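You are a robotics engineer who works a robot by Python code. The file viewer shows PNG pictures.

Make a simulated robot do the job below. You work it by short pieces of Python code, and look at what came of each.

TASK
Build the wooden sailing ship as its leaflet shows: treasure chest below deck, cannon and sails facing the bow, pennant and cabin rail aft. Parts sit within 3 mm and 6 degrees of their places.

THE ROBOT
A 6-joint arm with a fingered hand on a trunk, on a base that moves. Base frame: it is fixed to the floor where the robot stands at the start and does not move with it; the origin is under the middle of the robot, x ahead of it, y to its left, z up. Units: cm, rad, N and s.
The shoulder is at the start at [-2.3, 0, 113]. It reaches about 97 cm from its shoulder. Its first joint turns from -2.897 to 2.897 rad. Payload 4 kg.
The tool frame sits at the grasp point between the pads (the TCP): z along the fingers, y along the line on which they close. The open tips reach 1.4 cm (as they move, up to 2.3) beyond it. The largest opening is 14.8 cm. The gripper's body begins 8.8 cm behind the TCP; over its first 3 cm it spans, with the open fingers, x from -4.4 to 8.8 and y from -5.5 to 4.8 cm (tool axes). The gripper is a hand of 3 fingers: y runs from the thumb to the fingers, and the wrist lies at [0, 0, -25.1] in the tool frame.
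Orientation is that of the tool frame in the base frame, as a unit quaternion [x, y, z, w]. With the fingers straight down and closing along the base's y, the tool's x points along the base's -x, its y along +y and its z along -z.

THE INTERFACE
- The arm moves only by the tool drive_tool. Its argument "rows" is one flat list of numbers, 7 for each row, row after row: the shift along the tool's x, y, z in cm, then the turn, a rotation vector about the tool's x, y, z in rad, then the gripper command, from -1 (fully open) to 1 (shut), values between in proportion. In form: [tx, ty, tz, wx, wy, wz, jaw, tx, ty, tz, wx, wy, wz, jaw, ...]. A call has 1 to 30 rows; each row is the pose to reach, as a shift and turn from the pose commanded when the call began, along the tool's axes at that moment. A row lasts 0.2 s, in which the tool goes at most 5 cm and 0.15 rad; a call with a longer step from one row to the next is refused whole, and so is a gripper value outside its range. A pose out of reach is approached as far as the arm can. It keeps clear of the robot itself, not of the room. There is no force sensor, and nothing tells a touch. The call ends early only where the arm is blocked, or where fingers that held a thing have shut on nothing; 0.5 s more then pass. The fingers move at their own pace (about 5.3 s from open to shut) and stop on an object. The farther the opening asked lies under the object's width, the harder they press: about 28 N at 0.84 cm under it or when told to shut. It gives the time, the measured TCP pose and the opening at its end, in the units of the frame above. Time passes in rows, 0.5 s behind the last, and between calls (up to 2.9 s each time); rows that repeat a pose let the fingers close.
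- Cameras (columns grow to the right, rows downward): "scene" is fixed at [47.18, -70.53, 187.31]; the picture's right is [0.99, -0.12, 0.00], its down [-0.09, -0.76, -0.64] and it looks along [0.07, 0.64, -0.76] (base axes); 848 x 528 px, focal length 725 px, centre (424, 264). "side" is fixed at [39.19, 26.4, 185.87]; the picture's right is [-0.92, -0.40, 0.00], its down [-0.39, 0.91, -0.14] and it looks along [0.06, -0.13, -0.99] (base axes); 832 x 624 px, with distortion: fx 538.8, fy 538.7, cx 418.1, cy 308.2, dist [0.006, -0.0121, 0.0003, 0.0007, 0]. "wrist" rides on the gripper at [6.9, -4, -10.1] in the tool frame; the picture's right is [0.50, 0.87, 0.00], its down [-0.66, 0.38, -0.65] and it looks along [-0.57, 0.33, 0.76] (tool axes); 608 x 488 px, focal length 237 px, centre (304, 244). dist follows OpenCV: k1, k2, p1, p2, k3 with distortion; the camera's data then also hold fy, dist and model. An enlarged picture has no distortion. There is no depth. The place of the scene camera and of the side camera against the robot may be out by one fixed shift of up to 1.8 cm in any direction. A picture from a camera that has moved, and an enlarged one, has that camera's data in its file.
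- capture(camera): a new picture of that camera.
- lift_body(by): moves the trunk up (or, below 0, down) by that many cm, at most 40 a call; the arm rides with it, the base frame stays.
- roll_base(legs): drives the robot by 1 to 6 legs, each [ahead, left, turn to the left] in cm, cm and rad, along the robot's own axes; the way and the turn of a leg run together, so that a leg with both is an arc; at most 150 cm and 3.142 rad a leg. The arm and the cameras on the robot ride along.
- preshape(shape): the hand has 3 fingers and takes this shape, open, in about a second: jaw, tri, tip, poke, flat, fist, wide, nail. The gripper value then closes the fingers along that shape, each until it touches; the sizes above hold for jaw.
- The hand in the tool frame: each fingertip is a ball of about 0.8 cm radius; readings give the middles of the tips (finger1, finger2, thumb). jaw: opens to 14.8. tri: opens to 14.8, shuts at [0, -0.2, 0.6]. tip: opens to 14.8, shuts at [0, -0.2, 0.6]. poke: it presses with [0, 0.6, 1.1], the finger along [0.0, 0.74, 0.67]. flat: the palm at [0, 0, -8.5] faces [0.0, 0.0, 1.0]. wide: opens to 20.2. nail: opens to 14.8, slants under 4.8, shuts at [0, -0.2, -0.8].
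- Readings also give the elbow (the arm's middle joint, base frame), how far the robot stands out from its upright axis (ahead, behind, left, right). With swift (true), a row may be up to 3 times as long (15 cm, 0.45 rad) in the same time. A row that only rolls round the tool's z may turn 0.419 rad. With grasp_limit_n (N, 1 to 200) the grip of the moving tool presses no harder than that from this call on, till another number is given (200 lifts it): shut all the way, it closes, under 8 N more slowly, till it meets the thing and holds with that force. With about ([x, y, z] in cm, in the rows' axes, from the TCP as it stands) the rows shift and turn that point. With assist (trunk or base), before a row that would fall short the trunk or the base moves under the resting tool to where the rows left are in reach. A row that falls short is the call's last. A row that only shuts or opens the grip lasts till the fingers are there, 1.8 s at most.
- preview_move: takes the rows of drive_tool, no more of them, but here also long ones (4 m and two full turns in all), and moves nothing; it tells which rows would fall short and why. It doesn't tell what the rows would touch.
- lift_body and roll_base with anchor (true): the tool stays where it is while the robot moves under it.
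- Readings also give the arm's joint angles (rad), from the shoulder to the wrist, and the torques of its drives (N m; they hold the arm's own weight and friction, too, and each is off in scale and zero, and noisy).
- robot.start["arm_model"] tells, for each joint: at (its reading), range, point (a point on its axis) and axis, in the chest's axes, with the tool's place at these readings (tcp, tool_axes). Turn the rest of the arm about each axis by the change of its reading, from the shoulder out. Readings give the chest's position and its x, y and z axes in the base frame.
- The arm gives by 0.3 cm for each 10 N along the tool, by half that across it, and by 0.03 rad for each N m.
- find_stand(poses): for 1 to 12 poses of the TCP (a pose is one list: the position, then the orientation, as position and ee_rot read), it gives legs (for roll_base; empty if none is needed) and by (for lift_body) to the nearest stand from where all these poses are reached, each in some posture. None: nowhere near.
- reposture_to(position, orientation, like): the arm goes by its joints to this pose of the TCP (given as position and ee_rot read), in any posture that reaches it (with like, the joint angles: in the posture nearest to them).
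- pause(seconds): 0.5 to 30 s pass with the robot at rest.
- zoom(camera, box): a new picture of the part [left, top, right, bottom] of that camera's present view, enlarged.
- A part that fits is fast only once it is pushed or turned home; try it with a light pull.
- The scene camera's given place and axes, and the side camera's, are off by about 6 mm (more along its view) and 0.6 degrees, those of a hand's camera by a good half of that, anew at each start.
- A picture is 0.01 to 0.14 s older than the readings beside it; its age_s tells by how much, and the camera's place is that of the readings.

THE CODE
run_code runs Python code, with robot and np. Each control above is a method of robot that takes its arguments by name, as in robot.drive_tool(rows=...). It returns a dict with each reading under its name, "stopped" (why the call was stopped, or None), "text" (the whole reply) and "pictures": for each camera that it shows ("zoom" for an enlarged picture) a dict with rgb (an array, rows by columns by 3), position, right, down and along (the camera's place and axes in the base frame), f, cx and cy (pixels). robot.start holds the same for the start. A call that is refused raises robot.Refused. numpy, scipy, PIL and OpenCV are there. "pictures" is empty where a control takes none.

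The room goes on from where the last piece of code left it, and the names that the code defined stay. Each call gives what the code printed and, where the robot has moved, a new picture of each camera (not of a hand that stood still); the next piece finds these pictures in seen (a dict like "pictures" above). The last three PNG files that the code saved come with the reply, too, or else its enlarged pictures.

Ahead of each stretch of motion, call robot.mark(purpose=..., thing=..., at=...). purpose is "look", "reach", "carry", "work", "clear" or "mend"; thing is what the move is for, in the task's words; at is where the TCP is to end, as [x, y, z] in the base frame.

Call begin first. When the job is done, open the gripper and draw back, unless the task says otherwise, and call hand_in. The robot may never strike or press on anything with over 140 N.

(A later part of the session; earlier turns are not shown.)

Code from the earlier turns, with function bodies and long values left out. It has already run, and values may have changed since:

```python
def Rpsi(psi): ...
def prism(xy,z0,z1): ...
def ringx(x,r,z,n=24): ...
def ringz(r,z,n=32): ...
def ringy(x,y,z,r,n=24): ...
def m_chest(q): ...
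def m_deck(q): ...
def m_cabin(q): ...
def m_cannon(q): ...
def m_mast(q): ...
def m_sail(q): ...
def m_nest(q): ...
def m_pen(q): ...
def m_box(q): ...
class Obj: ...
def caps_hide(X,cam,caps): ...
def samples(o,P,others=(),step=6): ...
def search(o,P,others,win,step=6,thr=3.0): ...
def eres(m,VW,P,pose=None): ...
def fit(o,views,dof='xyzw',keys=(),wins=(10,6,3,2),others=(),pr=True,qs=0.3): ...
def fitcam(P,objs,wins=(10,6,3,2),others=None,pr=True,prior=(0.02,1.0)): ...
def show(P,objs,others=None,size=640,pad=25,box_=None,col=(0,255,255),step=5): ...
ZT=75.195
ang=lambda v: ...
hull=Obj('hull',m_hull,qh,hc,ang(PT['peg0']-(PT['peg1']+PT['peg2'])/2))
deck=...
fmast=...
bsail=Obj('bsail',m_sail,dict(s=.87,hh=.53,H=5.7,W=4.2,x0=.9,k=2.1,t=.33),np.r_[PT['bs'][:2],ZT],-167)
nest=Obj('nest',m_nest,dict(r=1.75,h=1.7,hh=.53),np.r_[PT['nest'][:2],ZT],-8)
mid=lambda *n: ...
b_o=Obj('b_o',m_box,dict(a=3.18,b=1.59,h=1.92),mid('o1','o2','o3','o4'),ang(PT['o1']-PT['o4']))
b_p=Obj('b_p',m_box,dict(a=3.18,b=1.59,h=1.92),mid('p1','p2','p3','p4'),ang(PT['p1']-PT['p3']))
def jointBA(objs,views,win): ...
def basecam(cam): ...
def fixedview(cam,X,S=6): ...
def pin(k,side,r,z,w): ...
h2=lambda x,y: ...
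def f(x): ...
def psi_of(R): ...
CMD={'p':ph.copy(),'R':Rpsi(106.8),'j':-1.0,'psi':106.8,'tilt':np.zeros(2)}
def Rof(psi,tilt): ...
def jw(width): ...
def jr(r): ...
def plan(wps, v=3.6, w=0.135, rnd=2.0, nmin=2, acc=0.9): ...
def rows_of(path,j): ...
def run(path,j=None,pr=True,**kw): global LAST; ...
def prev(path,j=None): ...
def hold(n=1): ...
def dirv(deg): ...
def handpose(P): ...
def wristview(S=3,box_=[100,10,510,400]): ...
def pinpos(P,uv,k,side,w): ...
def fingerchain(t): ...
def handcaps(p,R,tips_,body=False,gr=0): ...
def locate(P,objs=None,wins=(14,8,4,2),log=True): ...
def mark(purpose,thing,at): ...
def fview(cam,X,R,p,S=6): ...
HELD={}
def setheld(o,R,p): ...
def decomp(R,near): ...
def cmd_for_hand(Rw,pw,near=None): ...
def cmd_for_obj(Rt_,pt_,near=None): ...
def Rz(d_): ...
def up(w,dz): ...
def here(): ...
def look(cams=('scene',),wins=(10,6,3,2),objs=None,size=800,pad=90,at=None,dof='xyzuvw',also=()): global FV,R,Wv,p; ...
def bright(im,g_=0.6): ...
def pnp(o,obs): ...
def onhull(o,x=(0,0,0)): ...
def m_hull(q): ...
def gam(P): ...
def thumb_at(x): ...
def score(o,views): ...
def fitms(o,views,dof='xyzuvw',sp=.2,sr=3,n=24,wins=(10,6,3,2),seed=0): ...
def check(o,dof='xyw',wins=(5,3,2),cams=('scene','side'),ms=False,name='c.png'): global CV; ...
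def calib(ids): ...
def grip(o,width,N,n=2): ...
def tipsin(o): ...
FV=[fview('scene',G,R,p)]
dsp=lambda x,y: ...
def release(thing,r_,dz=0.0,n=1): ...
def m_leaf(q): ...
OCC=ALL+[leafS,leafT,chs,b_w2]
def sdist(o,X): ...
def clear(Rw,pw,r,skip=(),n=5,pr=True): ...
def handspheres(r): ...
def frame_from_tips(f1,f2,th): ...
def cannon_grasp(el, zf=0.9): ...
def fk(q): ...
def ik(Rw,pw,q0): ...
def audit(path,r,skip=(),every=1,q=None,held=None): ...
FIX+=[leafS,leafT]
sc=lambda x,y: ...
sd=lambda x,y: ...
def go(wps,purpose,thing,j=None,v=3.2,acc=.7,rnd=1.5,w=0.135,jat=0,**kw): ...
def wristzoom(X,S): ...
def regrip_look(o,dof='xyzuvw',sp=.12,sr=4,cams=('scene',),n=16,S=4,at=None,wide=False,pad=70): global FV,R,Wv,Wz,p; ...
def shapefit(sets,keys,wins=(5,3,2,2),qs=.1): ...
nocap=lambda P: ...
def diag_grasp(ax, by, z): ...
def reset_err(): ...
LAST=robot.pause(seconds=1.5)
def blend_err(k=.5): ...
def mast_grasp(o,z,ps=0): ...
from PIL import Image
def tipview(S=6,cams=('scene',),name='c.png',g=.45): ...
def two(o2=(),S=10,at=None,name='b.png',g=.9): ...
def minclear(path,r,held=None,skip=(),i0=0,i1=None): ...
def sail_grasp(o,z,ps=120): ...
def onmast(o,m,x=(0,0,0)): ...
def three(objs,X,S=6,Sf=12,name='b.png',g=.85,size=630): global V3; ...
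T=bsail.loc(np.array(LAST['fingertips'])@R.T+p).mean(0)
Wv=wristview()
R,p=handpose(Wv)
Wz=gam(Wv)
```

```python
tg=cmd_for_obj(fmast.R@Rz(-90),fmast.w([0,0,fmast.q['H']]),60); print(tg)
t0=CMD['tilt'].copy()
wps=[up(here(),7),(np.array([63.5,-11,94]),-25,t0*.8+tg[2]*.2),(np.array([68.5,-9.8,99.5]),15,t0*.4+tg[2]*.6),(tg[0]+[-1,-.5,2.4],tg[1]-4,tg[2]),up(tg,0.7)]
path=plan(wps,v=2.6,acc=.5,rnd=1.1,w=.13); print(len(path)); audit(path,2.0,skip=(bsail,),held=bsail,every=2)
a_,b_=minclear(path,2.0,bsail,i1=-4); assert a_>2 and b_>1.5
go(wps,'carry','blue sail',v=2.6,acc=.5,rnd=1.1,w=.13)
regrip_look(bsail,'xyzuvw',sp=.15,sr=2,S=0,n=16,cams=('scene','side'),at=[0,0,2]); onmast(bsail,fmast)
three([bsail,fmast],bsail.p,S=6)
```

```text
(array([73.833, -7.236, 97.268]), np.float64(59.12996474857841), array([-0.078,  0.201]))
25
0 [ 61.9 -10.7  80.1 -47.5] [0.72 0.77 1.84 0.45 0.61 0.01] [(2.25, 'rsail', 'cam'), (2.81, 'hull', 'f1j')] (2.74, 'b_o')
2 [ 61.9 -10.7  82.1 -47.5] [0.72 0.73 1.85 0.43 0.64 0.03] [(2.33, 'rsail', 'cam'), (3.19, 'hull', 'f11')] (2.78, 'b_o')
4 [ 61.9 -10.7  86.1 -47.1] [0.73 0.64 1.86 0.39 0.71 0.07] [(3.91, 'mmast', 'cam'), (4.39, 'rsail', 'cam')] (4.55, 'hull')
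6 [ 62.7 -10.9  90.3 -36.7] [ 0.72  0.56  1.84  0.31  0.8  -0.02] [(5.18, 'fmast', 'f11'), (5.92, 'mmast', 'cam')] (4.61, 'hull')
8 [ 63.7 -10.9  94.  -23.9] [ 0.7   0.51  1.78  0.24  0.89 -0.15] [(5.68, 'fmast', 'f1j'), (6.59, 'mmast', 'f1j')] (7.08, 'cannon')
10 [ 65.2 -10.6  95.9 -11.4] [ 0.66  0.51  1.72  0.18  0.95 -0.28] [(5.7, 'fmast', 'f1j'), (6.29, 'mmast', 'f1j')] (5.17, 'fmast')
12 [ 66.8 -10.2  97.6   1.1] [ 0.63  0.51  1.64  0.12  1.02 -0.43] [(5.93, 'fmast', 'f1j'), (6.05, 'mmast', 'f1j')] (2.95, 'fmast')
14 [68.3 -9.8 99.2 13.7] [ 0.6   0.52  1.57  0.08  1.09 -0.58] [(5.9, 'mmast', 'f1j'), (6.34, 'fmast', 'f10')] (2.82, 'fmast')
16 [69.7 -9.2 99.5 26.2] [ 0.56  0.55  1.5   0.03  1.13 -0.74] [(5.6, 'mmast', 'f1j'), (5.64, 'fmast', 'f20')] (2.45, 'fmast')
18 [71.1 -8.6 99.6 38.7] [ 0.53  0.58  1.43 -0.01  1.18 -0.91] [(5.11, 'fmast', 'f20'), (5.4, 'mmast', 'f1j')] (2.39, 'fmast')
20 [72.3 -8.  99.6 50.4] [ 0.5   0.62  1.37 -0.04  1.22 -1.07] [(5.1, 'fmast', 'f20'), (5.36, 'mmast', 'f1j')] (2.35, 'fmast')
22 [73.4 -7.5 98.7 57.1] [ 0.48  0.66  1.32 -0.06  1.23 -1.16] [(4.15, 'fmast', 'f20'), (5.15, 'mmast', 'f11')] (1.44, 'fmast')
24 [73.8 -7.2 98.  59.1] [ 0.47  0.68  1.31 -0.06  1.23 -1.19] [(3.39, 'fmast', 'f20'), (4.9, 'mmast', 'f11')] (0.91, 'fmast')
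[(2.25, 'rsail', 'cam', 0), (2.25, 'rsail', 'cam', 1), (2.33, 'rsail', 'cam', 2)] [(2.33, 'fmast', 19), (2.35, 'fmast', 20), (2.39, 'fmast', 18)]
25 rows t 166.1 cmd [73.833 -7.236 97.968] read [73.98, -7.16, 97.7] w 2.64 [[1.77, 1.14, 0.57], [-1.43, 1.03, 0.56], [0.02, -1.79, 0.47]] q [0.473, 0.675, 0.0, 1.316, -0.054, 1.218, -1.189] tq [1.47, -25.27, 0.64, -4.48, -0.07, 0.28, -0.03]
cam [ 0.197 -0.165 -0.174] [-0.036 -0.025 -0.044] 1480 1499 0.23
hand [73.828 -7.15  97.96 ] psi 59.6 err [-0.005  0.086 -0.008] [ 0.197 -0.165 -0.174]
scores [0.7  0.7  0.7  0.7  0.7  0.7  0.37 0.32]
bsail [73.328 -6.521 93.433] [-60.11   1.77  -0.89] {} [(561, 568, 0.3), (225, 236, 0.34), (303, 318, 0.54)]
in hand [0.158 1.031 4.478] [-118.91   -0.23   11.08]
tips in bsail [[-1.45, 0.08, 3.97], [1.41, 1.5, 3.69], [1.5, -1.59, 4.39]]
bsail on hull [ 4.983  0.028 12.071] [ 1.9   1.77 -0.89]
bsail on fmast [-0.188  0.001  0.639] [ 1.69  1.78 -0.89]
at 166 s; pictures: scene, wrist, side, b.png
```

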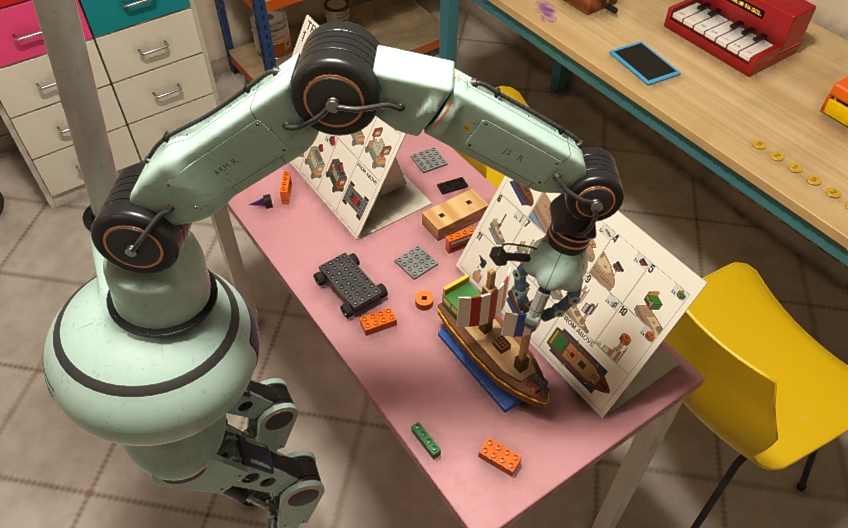

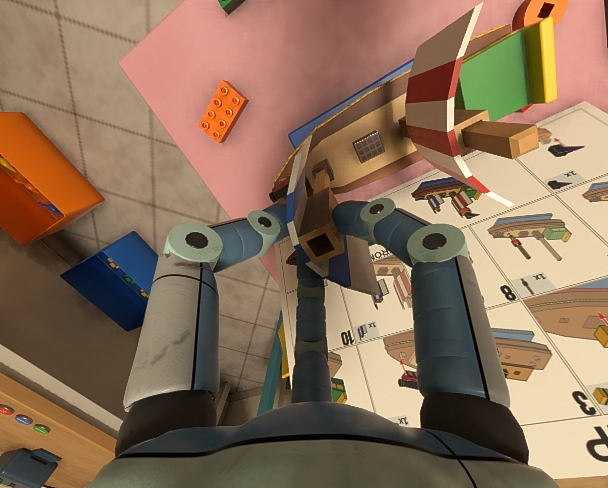

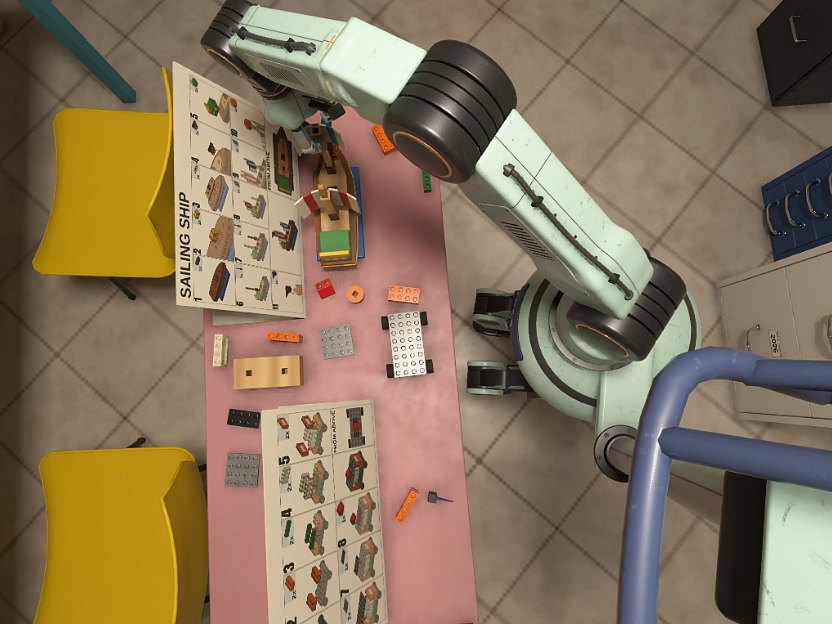

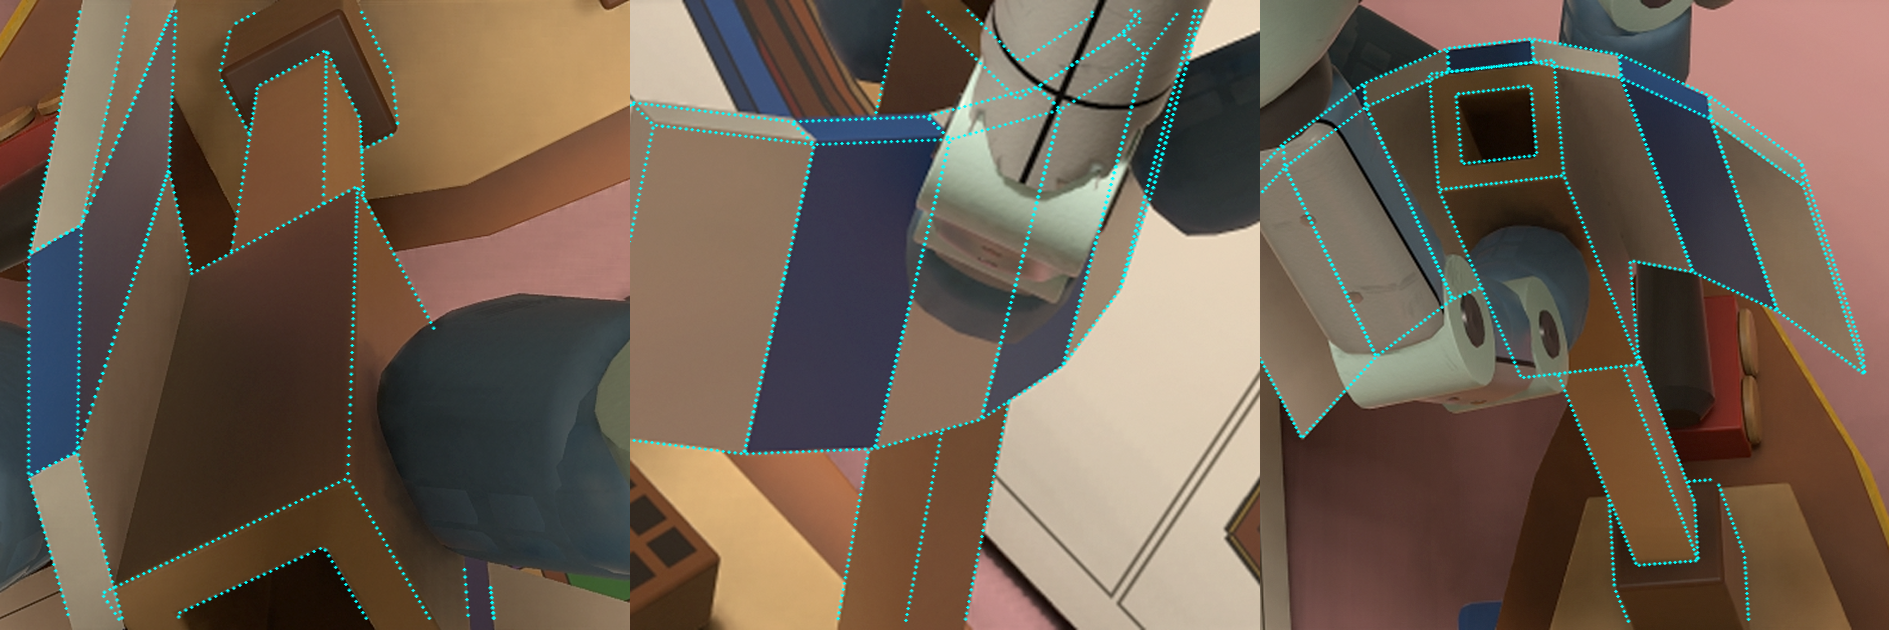

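```python
blend_err(.3)
tg=cmd_for_obj(fmast.R@Rz(-90),fmast.w([0,0,fmast.q['H']])); print(tg)
go([up(tg,.3),up(tg,-.8)],'carry','blue sail',v=.25,acc=.12,rnd=.05,w=.02)
regrip_look(bsail,'xyzuvw',sp=.15,sr=2,S=0,n=10,cams=('scene','side'),at=[0,0,2]); onmast(bsail,fmast)
three([bsail,fmast],bsail.p,S=6)
```

```text
(array([73.768, -7.33 , 97.344]), np.float64(57.210850045694414), array([-0.091,  0.174]))
10 rows t 168.4 cmd [73.768 -7.33  96.544] read [73.87, -7.16, 96.24] w 2.58 [[1.88, 1.1, 0.5], [-1.43, 1.03, 0.56], [0.02, -1.79, 0.47]] q [0.469, 0.674, 0.0, 1.365, -0.066, 1.147, -1.143] tq [1.32, -24.86, 0.52, -4.51, -0.17, 0.13, -0.03]
cam [-0.083  0.221  0.096] [-0.013  0.033 -0.033] 1483 1512 0.23
hand [73.712 -7.212 96.488] psi 57.69 err [-0.056  0.118 -0.056] [ 0.055  0.106 -0.026]
scores [0.79 0.79 0.79 0.79 0.79 0.27 0.23 0.2 ]
bsail [73.335 -6.672 91.95 ] [-60.75  -0.21   0.49] {} [(556, 566, 0.22), (252, 257, 0.24), (278, 290, 0.25)]
in hand [0.162 1.021 4.467] [-118.03   -0.63   11.8 ]
tips in bsail [[-1.51, 0.09, 4.05], [1.44, 1.54, 3.65], [1.49, -1.55, 4.39]]
bsail on hull [ 5.12  -0.037 10.588] [ 1.25 -0.21  0.49]
bsail on fmast [-0.051 -0.063 -0.844] [ 1.04 -0.19  0.49]
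at 168 s; pictures: scene, wrist, side, b.png
```

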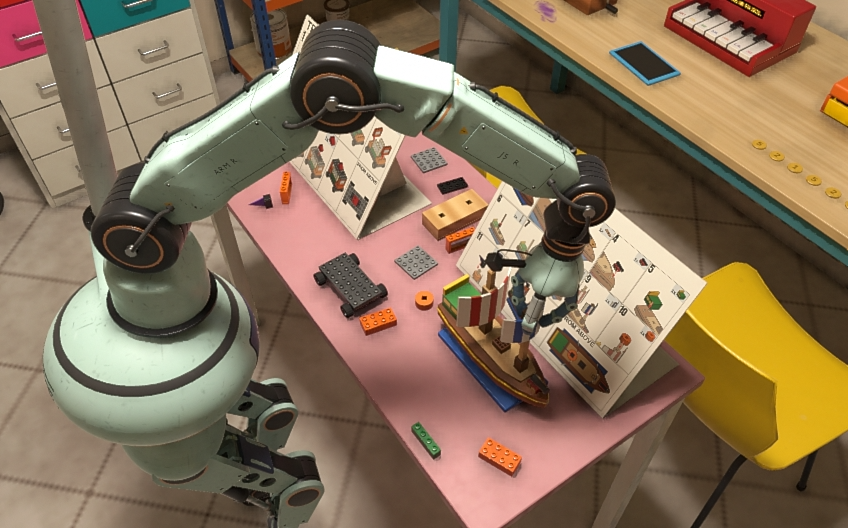

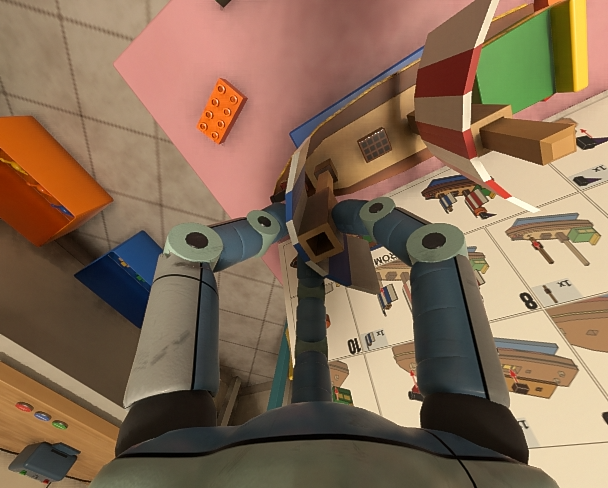

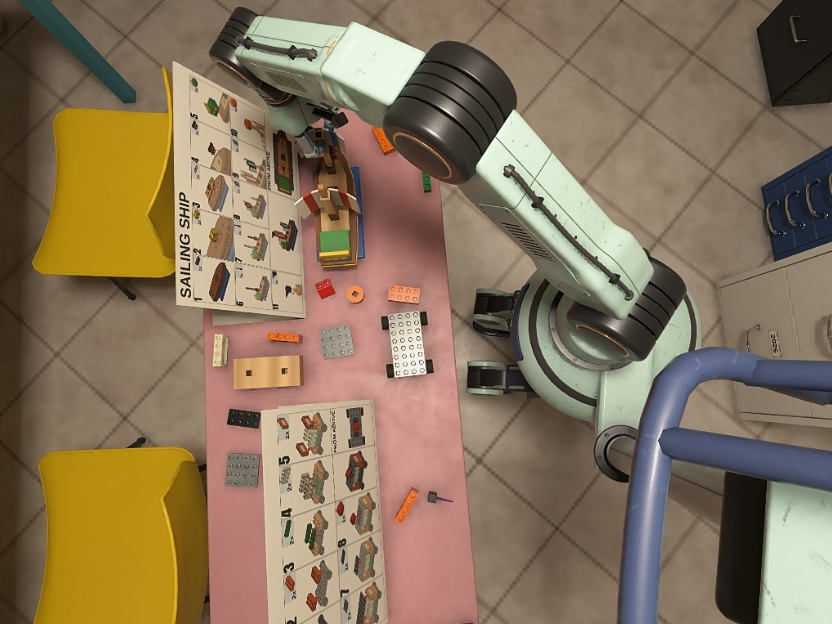

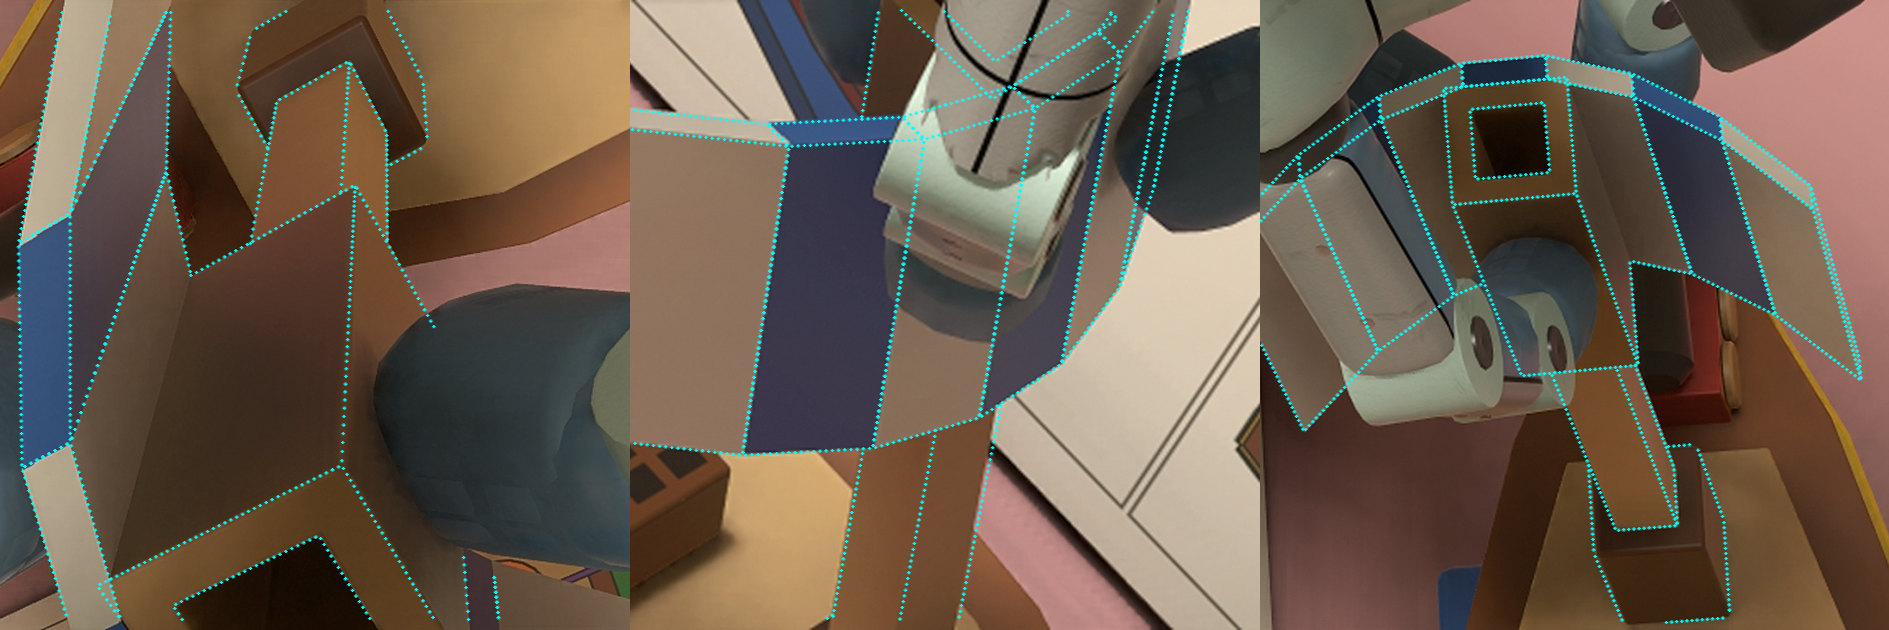

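```python
blend_err(.4)
tg=cmd_for_obj(fmast.R@Rz(-90),fmast.w([0,0,3.02])); print(tg)
a_,b_=minclear(plan([tg],v=1.0,acc=.2),3.3,skip=(bsail,fmast)); assert a_>1.5
go([up(tg,6.2),tg],'carry','blue sail',v=1.0,acc=.2,rnd=.1)
regrip_look(bsail,'xyzuvw',sp=.15,sr=2,S=0,n=10,cams=('scene','side'),at=[0,0,2]); onmast(bsail,fmast); print(fmast.loc(bsail.p))
three([bsail,fmast],bsail.p,S=5,Sf=8)
```

```text
(array([73.855, -7.342, 89.554]), np.float64(56.17913766686063), array([-0.088,  0.186]))
[(2.3, 'rsail', 'f11', 9), (2.3, 'rsail', 'f11', 10), (2.3, 'rsail', 'f11', 11)] []
12 rows t 171.1 cmd [73.855 -7.342 89.554] read [74.06, -7.24, 89.43] w 2.58 [[1.88, 1.1, 0.5], [-1.43, 1.03, 0.56], [0.02, -1.79, 0.47]] q [0.464, 0.787, 0.0, 1.368, -0.068, 1.042, -1.115] tq [1.03, -26.69, 0.92, -3.69, -0.11, 0.12, 0.0]
cam [ 0.06  -0.076  0.001] [ 0.031 -0.068  0.067] 1175 1274 0.32
hand [73.871 -7.287 89.602] psi 56.71 err [0.016 0.055 0.048] [ 0.093 -0.012 -0.015]
scores [0.79 0.79 0.79 0.79 0.79 0.78 0.44 0.28]
bsail [73.472 -6.747 85.061] [-61.73   0.     0.05] {} [(468, 485, 0.21), (224, 232, 0.24), (216, 217, 0.19)]
in hand [0.155 1.02  4.473] [-117.96   -0.64   11.76]
tips in bsail [[-1.52, 0.09, 4.06], [1.44, 1.53, 3.66], [1.48, -1.56, 4.4]]
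bsail on hull [5.251 0.049 3.699] [0.28 0.   0.05]
bsail on fmast [ 0.08   0.022 -7.732] [0.07 0.02 0.05]
[ 0.022 -0.077  3.088]
at 171 s; pictures: scene, wrist, side, b.png
```

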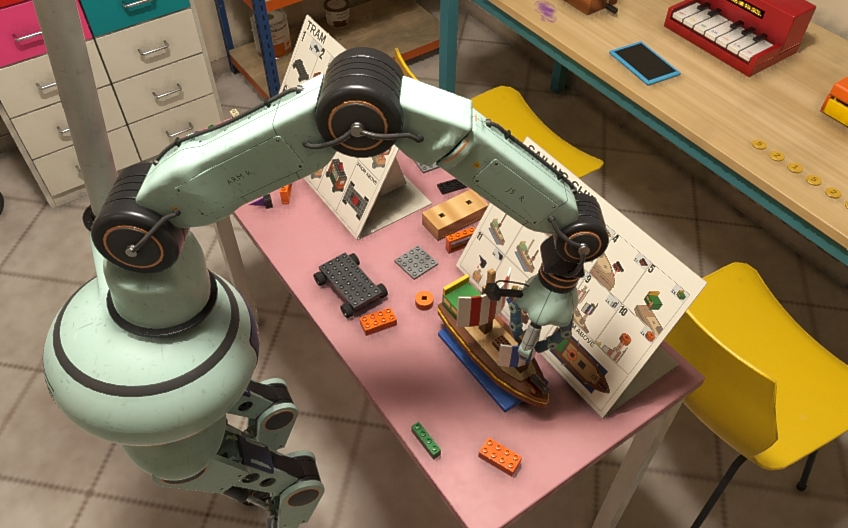

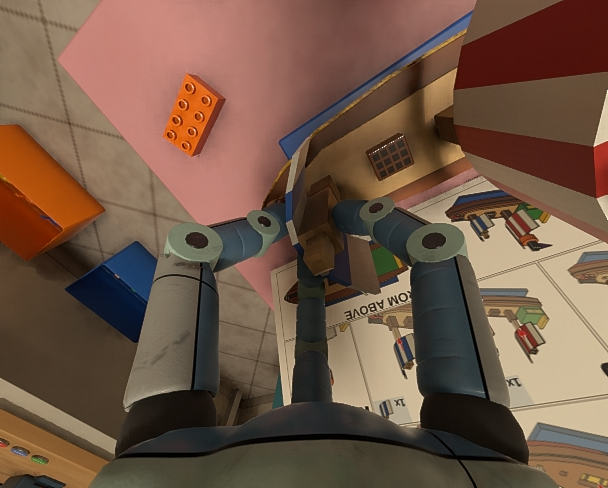

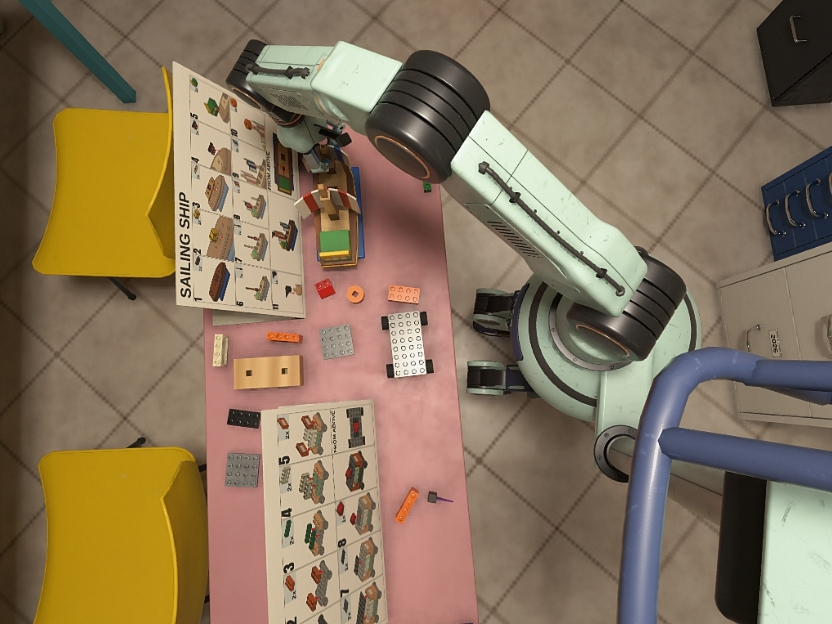

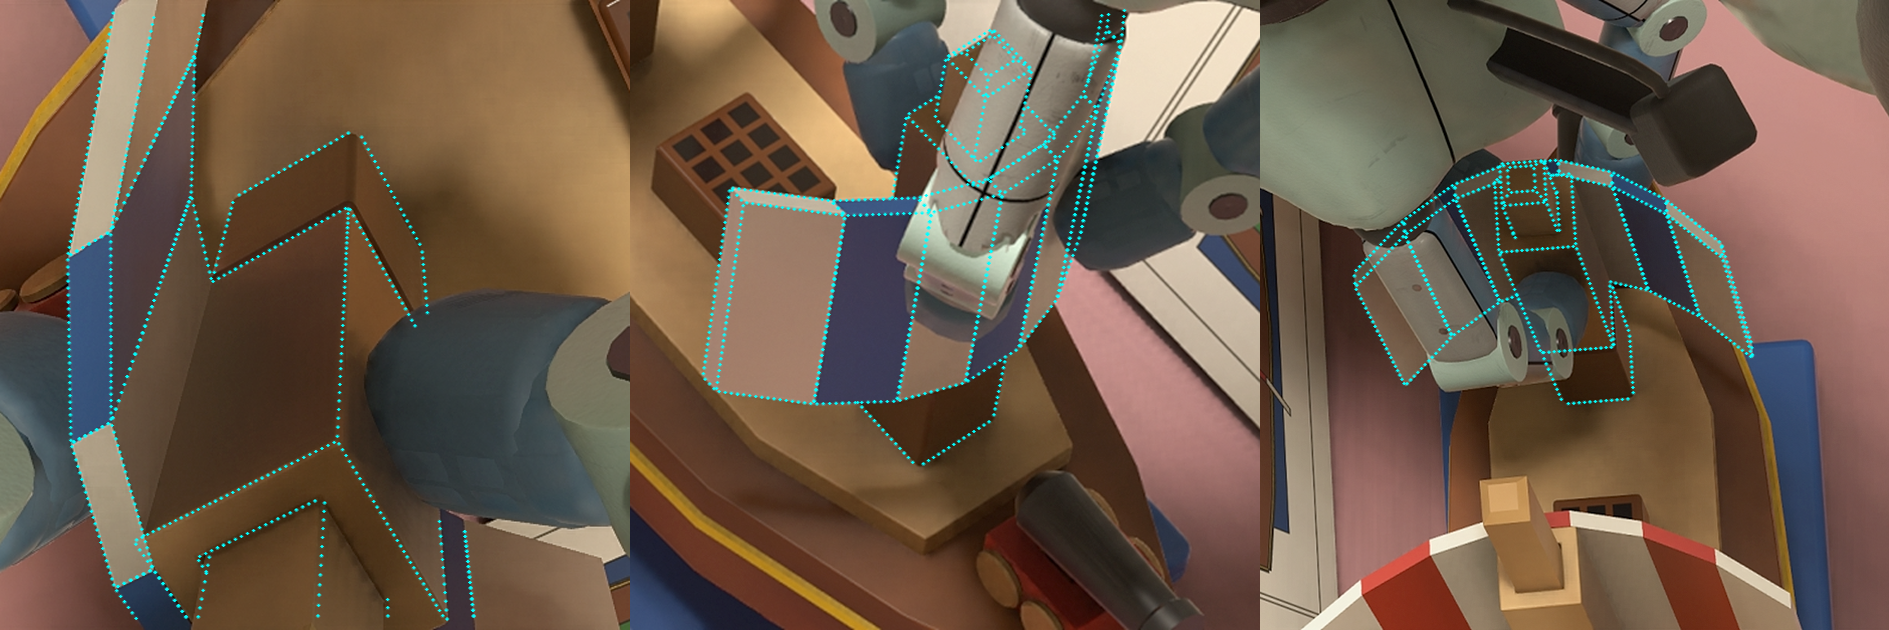

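```python
release('blue sail',3.5)
regrip_look(bsail,'xyzuvw',sp=.05,sr=.6,S=0,n=4,at=[0,0,2]); FIX.append(bsail); print(fmast.loc(bsail.p))
reset_err(); print([o.name for o in OCC]); print(nest.q)
check(nest,'xyw')
for psi in range(-30,150,15):
    print(psi,[clear(Rpsi(psi),nest.w([0,0,1.8+dz]),3.5,skip=(nest,),pr=False)[1:3] for dz in (0,4,8)])
```

```text
1 rows t 172.3 cmd [73.855 -7.342 89.554] read [74.07, -7.23, 89.46] w 5.33 [[2.97, 1.74, 0.57], [-2.91, 1.81, 0.61], [-0.01, -3.5, 0.56]] q [0.464, 0.785, 0.0, 1.368, -0.068, 1.042, -1.115] tq [1.49, -25.96, 0.74, -4.2, -0.12, 0.19, -0.06]
cam [-0.041 -0.051 -0.014] [-0.009  0.033  0.028] 1214 1319 0.31
hand [73.872 -7.264 89.636] psi 56.68 err [0.018 0.078 0.082] [ 0.053 -0.063 -0.029]
scores [0.77 0.77 0.77 0.77]
bsail [73.429 -6.703 84.978] [-62.57  -0.07   0.02] {} [(505, 522, 0.19), (237, 251, 0.24)]
tips in bsail [[-2.74, 0.12, 4.11], [2.38, 2.94, 3.44], [2.4, -2.98, 4.72]]
bsail on hull [5.191 0.032 3.616] [-0.56 -0.07  0.02]
[ 0.005 -0.018  3.005]
['hull', 'chest', 'deck', 'cabin', 'cannon', 'mmast', 'fmast', 'rsail', 'bsail', 'nest', 'pen', 'b_o', 'b_p', 'b_g', 'b_gp', 'b_gq', 'b_w', 'block', 'leafS', 'leafT', 'chs', 'b_w2']
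{'r': np.float64(1.791503630605183), 'h': np.float64(1.7695160975256208), 'hh': np.float64(0.528841022030873)}
nest [59.462 14.043 75.195] [-10.66   0.     0.  ] {} [(76, 76, 0.13), (70, 70, 0.29)]
nest on hull [-19.682  -2.565  -6.167] [51.35  0.    0.  ]
-30 [[(0.46, 'hull', 'f2j'), (1.22, 'cabin', 'body')], [(1.5, 'cabin', 'f2j'), (3.49, 'chs', 'th0')], [(2.22, 'hull', 'f20'), (6.18, 'deck', 'f21')]]
-15 [[(0.07, 'cabin', 'f2j'), (0.38, 'table', 'f10')], [(0.06, 'cabin', 'f2j'), (3.39, 'chs', 'th0')], [(2.22, 'hull', 'f20'), (5.83, 'deck', 'f21')]]
0 [[(-0.46, 'cabin', 'f21'), (0.38, 'table', 'f10')], [(-0.16, 'hull', 'f2j'), (3.66, 'chs', 'th0')], [(2.22, 'hull', 'f20'), (5.7, 'deck', 'f21')]]
15 [[(-0.27, 'cabin', 'f2j'), (0.38, 'table', 'f10')], [(-0.03, 'hull', 'f2j'), (3.84, 'b_p', 'th0')], [(2.22, 'hull', 'f20'), (5.93, 'deck', 'f21')]]
30 [[(0.23, 'cabin', 'f2j'), (0.38, 'table', 'f10')], [(0.42, 'hull', 'f2j'), (3.91, 'b_p', 'th0')], [(2.22, 'hull', 'f20'), (6.28, 'deck', 'f2j')]]
45 [[(0.59, 'hull', 'f2j'), (1.08, 'cabin', 'f2j')], [(1.12, 'hull', 'f21'), (4.14, 'b_p', 'th0')], [(2.29, 'hull', 'f20'), (7.15, 'deck', 'f2j')]]
60 [[(1.22, 'cabin', 'body'), (1.74, 'hull', 'f2j')], [(2.21, 'cabin', 'f2j'), (4.38, 'table', 'f10')], [(2.73, 'hull', 'th0'), (6.74, 'rsail', 'thj')]]
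75 [[(1.22, 'cabin', 'body'), (1.32, 'hull', 'thj')], [(2.77, 'cabin', 'thj'), (3.95, 'chs', 'f10')], [(2.83, 'cabin', 'thj'), (6.27, 'rsail', 'th1')]]
90 [[(0.66, 'hull', 'th1'), (1.22, 'cabin', 'body')], [(1.52, 'cabin', 'thj'), (3.48, 'chs', 'f10')], [(2.22, 'hull', 'th0'), (6.23, 'rsail', 'th1')]]
105 [[(0.01, 'cabin', 'thj'), (0.38, 'table', 'f10')], [(0.41, 'hull', 'thj'), (3.37, 'chs', 'f10')], [(2.22, 'hull', 'th0'), (5.77, 'deck', 'th1')]]
120 [[(-0.67, 'cabin', 'th1'), (0.38, 'table', 'f10')], [(0.36, 'hull', 'thj'), (3.66, 'chs', 'f10')], [(2.22, 'hull', 'th0'), (4.78, 'rsail', 'cam')]]
135 [[(-0.49, 'cabin', 'thj'), (0.38, 'table', 'f10')], [(0.46, 'hull', 'thj'), (2.94, 'rsail', 'cam')], [(2.22, 'hull', 'th0'), (3.42, 'rsail', 'cam')]]
at 172 s; pictures: scene, wrist, side, b.png, c.png
```

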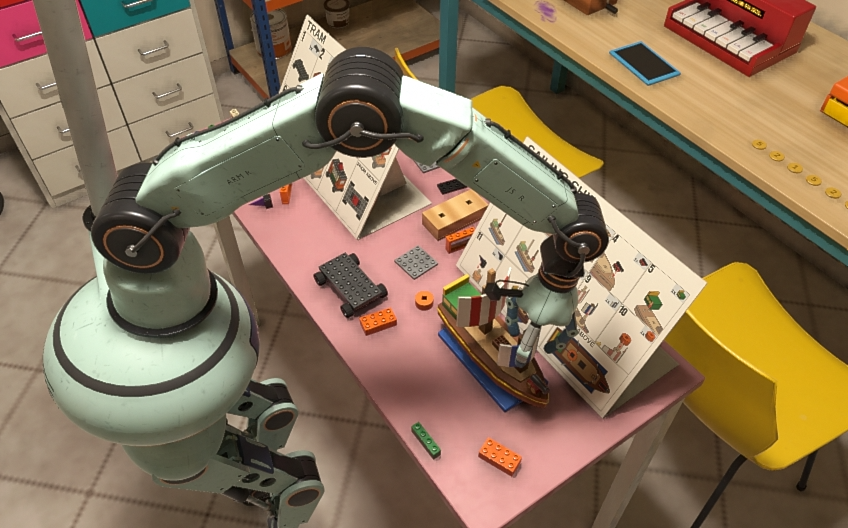

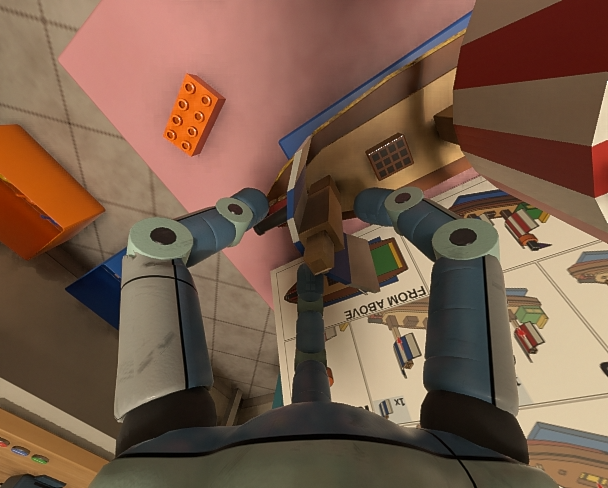

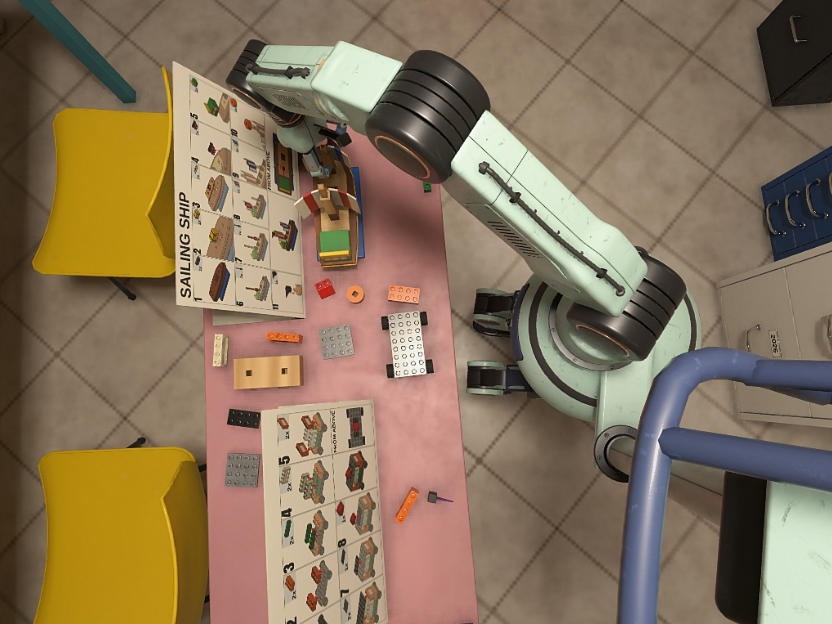

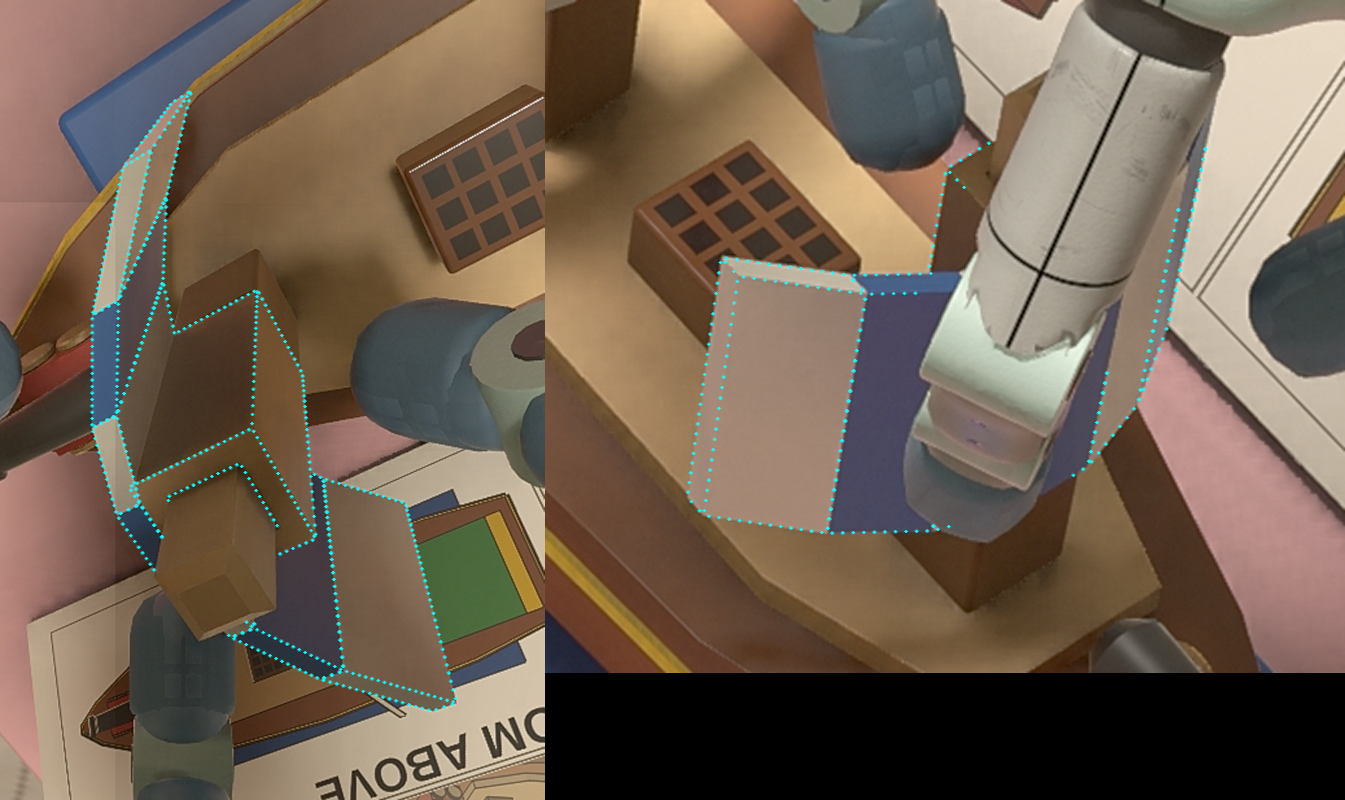

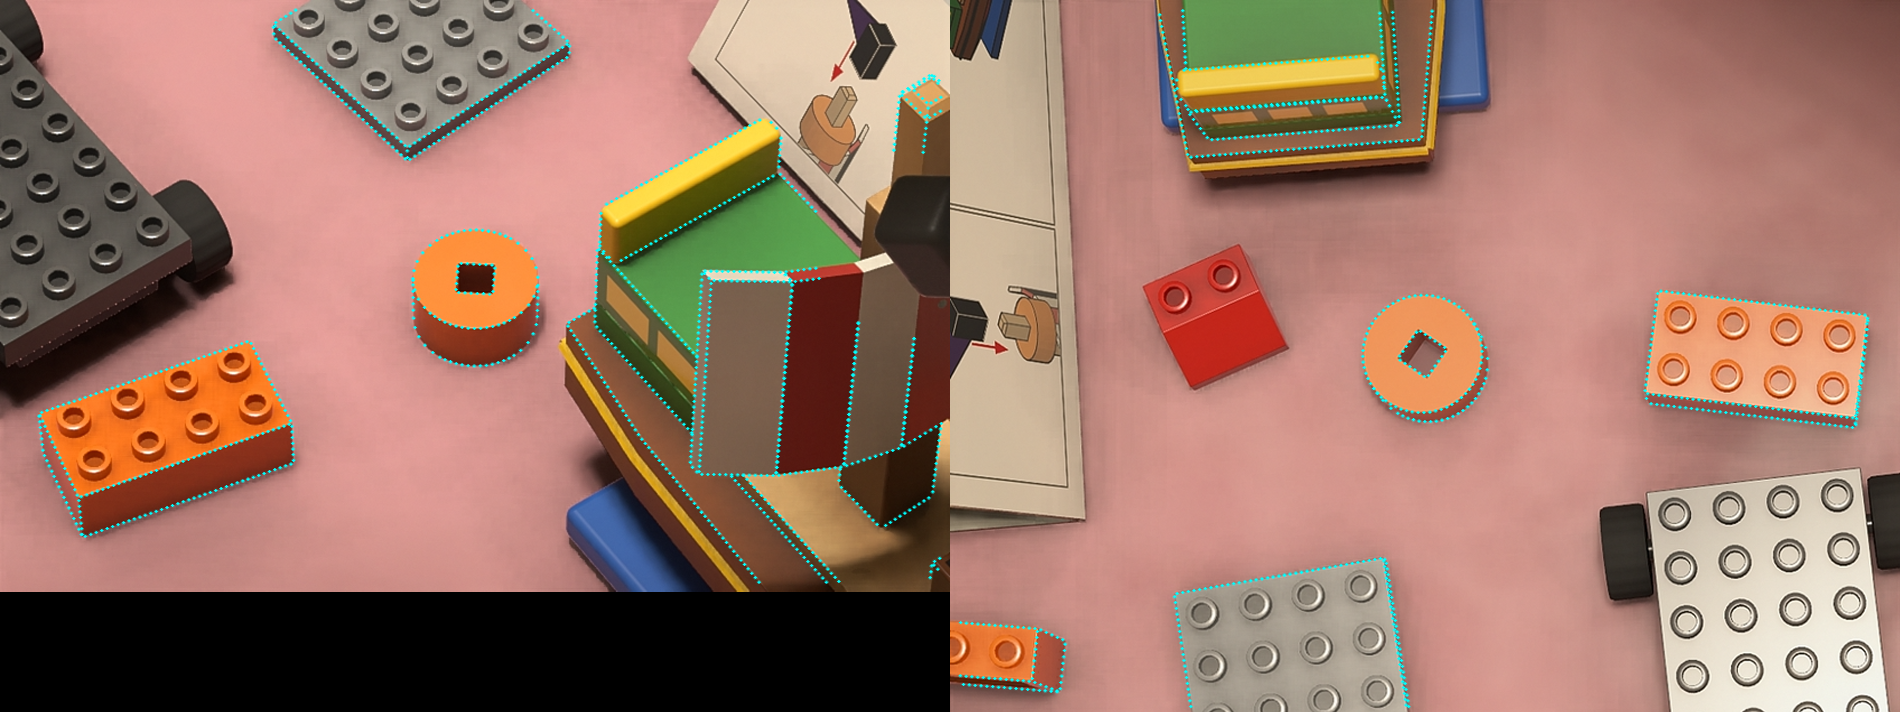

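```python
import copy
print(b_o.q,b_o.p,b_p.q,b_p.p)
P=gam(fixedview('side',nest.w([4,1,1]),8)); print(P['rgb'].shape)
def ray_z(P,uv,z):
    Rc,t=P['pose']; d=Rc@np.array([(uv[0]-P['cx'])/P['f'],(uv[1]-P['cy'])/P['f'],1]); return t+d*(z-t[2])/d[2]
Image.fromarray(np.asarray(P['rgb']).astype(np.uint8)).save('c.png')
Cs,rs,nm=handspheres(3.4); 
for c_,r_,n_ in zip(Cs,rs,nm):
    if n_.startswith('th'): print(n_,c_.round(2),round(r_,2))
```

```text
{'a': np.float64(3.173687074078304), 'b': np.float64(1.5764395534298068), 'h': np.float64(1.8939523088312327)} [ 67.87  -19.595  75.195] {'a': np.float64(3.171096206550058), 'b': np.float64(1.572461672652967), 'h': np.float64(1.8842370095525105)} [50.263 10.084 75.195]
(627, 832, 3)
th0 [-0.  -3.4  0.6] 0.82
th0 [-0.   -3.56  0.2 ] 0.83
th0 [-0.   -3.72 -0.2 ] 0.83
th0 [-0.   -3.89 -0.6 ] 0.84
th0 [-0.   -4.05 -1.  ] 0.84
th0 [-0.   -4.21 -1.4 ] 0.85
th1 [-0.   -4.21 -1.4 ] 0.85
th1 [-0.   -4.53 -1.95] 0.86
th1 [-0.   -4.86 -2.5 ] 0.88
th1 [-0.   -5.18 -3.05] 0.89
th1 [-0.  -5.5 -3.6] 0.91
th1 [-0.   -5.83 -4.15] 0.92
th2 [-0.   -5.83 -4.15] 0.92
th2 [-0.   -5.4  -5.08] 0.94
th2 [-0.   -4.98 -6.01] 0.95
th2 [-0.   -4.55 -6.94] 0.97
th2 [-0.   -4.13 -7.87] 0.98
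th2 [-0.  -3.7 -8.8] 1.0
thj [-0.3  -4.21 -1.4 ] 0.85
thj [ 0.3  -4.21 -1.4 ] 0.85
thj [-0.3  -5.83 -4.15] 0.85
thj [ 0.3  -5.83 -4.15] 0.85
at 172 s; pictures: c.png
```

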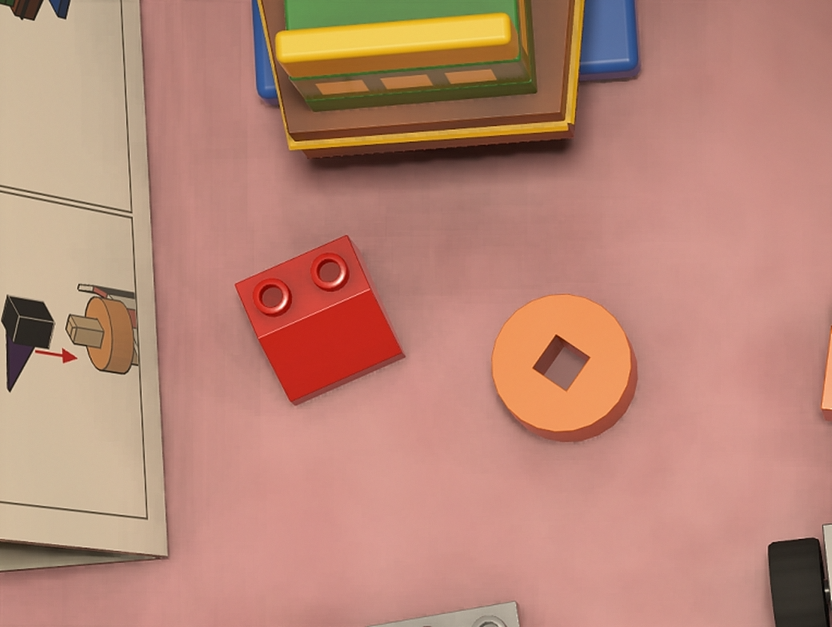

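```python
A_=ray_z(P,(236,285),ZT+1.9); B_=ray_z(P,(348,236),ZT+1.9); C_=ray_z(P,(405,357),ZT); D_=ray_z(P,(296,405),ZT); print(A_,B_,C_,D_)
b_r=copy.copy(b_o); b_r.name='b_r'; b_r.q=dict(a=1.59,b=1.59,h=1.9); b_r.p=np.r_[((A_+B_+C_+D_)/4)[:2],ZT]; d_=(A_-B_+D_-C_); b_r.R=Rz(np.degrees(np.arctan2(d_[1],d_[0]))); b_r.build(); OCC.append(b_r); print(b_r.p,b_r.ypr())
for psi in (-62,-55,-48,52,58,64,70):
    print(psi,[clear(Rpsi(psi),nest.w([0,0,1.75+dz]),3.2,skip=(nest,),pr=False)[:4] for dz in (0,2)])
```

```text
[67.93  15.552 77.095] [65.83  13.24  77.095] [63.562 15.339 75.195] [65.634 17.623 75.195]
[65.739 15.439 75.195] [47.769  0.     0.   ]
-62 [[(0.07, 'b_r', 'f1j'), (0.33, 'table', 'f10'), (1.2, 'cabin', 'body'), (1.6, 'hull', 'f1j')], [(1.21, 'b_r', 'f10'), (1.6, 'hull', 'f1j'), (2.07, 'cabin', 'f1j'), (2.33, 'table', 'f10')]]
-55 [[(-0.16, 'b_r', 'f10'), (0.33, 'table', 'f10'), (1.22, 'cabin', 'body'), (2.13, 'hull', 'f22')], [(0.99, 'b_r', 'f10'), (2.15, 'hull', 'f2j'), (2.33, 'table', 'f10'), (2.41, 'cabin', 'body')]]
-48 [[(-0.42, 'b_r', 'f10'), (0.33, 'table', 'f10'), (1.2, 'cabin', 'body'), (1.7, 'hull', 'f2j')], [(0.84, 'b_r', 'f10'), (1.7, 'hull', 'f2j'), (2.33, 'table', 'f10'), (2.39, 'cabin', 'body')]]
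52 [[(0.29, 'b_r', 'f2j'), (0.33, 'table', 'f10'), (1.13, 'hull', 'f2j'), (1.24, 'cabin', 'body')], [(1.13, 'hull', 'f2j'), (1.42, 'b_r', 'f20'), (1.6, 'cabin', 'f2j'), (2.33, 'table', 'f10')]]
58 [[(0.07, 'b_r', 'f2j'), (0.33, 'table', 'f10'), (1.2, 'cabin', 'body'), (1.6, 'hull', 'f2j')], [(1.21, 'b_r', 'f20'), (1.6, 'hull', 'f2j'), (2.07, 'cabin', 'f2j'), (2.33, 'table', 'f10')]]
64 [[(-0.12, 'b_r', 'f20'), (0.33, 'table', 'f10'), (1.22, 'cabin', 'body'), (2.02, 'hull', 'thj')], [(1.02, 'b_r', 'f20'), (2.02, 'hull', 'thj'), (2.33, 'table', 'f10'), (2.4, 'cabin', 'body')]]
70 [[(-0.34, 'b_r', 'f20'), (0.33, 'table', 'f10'), (1.2, 'cabin', 'body'), (1.71, 'hull', 'thj')], [(0.87, 'b_r', 'f20'), (1.71, 'hull', 'thj'), (2.33, 'table', 'f10'), (2.39, 'cabin', 'body')]]
at 172 s; pictures: none, as the robot has not moved
```

```python
g=np.linspace(-1.59,1.59,33); pts=[]
for x in g:
    for y in g:
        zt=1.92 if y<=0 else 1.92-y*(1.5/1.59)
        if min(np.hypot(x-.8,y+.8),np.hypot(x+.8,y+.8))<.5: zt=2.38
        pts+=[[x,y,z] for z in np.linspace(0,zt,14)]
BR=b_r.w(np.array(pts))
from scipy.spatial import cKDTree
kd=cKDTree(BR)
def brclear(Rw,pw,r):
    Cs,rs,nm=handspheres(r); d_=kd.query(Cs@Rw.T+pw)[0]-rs; return round(d_.min(),2),nm[d_.argmin()]
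for r_ in (3.1,3.3):
  for psi in (48,52,56,60,64,70,76,82):
    print(r_,psi,brclear(Rpsi(psi),nest.w([0,0,1.75]),r_),[clear(Rpsi(psi),nest.w([0,0,1.75+dz]),r_,skip=(nest,b_r),pr=False)[1 if dz==0 else 0] for dz in (0,2,4,6)])
```

```text
3.1 48 (np.float64(0.5), 'f2j') [(0.85, 'hull', 'f2j'), (0.85, 'hull', 'f2j'), (1.32, 'cabin', 'f2j'), (1.39, 'cabin', 'f2j')]
3.1 52 (np.float64(0.31), 'f2j') [(1.14, 'hull', 'f2j'), (1.14, 'hull', 'f2j'), (1.58, 'hull', 'f21'), (1.68, 'cabin', 'f2j')]
3.1 56 (np.float64(0.18), 'f2j') [(1.2, 'cabin', 'body'), (1.45, 'hull', 'f2j'), (1.88, 'hull', 'f21'), (1.98, 'cabin', 'f2j')]
3.1 60 (np.float64(0.16), 'f2j') [(1.2, 'cabin', 'body'), (1.78, 'hull', 'f2j'), (2.11, 'hull', 'f21'), (2.25, 'hull', 'f2j')]
3.1 64 (np.float64(0.17), 'f20') [(1.22, 'cabin', 'body'), (2.06, 'hull', 'thj'), (2.06, 'hull', 'thj'), (2.14, 'hull', 'thj')]
3.1 70 (np.float64(0.21), 'f2j') [(1.2, 'cabin', 'body'), (1.76, 'hull', 'thj'), (1.76, 'hull', 'thj'), (2.11, 'hull', 'th0')]
3.1 76 (np.float64(0.39), 'f20') [(1.2, 'cabin', 'body'), (1.49, 'hull', 'thj'), (1.49, 'hull', 'thj'), (1.82, 'hull', 'th0')]
3.1 82 (np.float64(0.52), 'f20') [(1.13, 'hull', 'th1'), (1.13, 'hull', 'th1'), (1.13, 'hull', 'th1'), (1.72, 'hull', 'th0')]
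3.3 48 (np.float64(0.46), 'f2j') [(0.82, 'hull', 'f2j'), (0.82, 'hull', 'f2j'), (1.29, 'cabin', 'f2j'), (1.36, 'cabin', 'f2j')]
3.3 52 (np.float64(0.26), 'f2j') [(1.12, 'hull', 'f2j'), (1.12, 'hull', 'f2j'), (1.54, 'hull', 'f21'), (1.65, 'cabin', 'f2j')]
3.3 56 (np.float64(0.13), 'f2j') [(1.2, 'cabin', 'body'), (1.43, 'hull', 'f2j'), (1.84, 'hull', 'f21'), (1.92, 'hull', 'f2j')]
3.3 60 (np.float64(0.11), 'f2j') [(1.2, 'cabin', 'body'), (1.76, 'hull', 'f2j'), (2.12, 'hull', 'f21'), (2.19, 'hull', 'f2j')]
3.3 64 (np.float64(0.1), 'f20') [(1.22, 'cabin', 'body'), (1.97, 'hull', 'thj'), (1.97, 'hull', 'thj'), (2.14, 'hull', 'thj')]
3.3 70 (np.float64(0.16), 'f2j') [(1.2, 'cabin', 'body'), (1.66, 'hull', 'thj'), (1.66, 'hull', 'thj'), (2.0, 'hull', 'th0')]
3.3 76 (np.float64(0.29), 'f20') [(1.2, 'cabin', 'body'), (1.37, 'hull', 'thj'), (1.37, 'hull', 'thj'), (1.75, 'hull', 'th0')]
3.3 82 (np.float64(0.4), 'f20') [(1.13, 'hull', 'thj'), (1.13, 'hull', 'thj'), (1.13, 'hull', 'thj'), (1.58, 'hull', 'th0')]
at 172 s; pictures: none, as the robot has not moved
```

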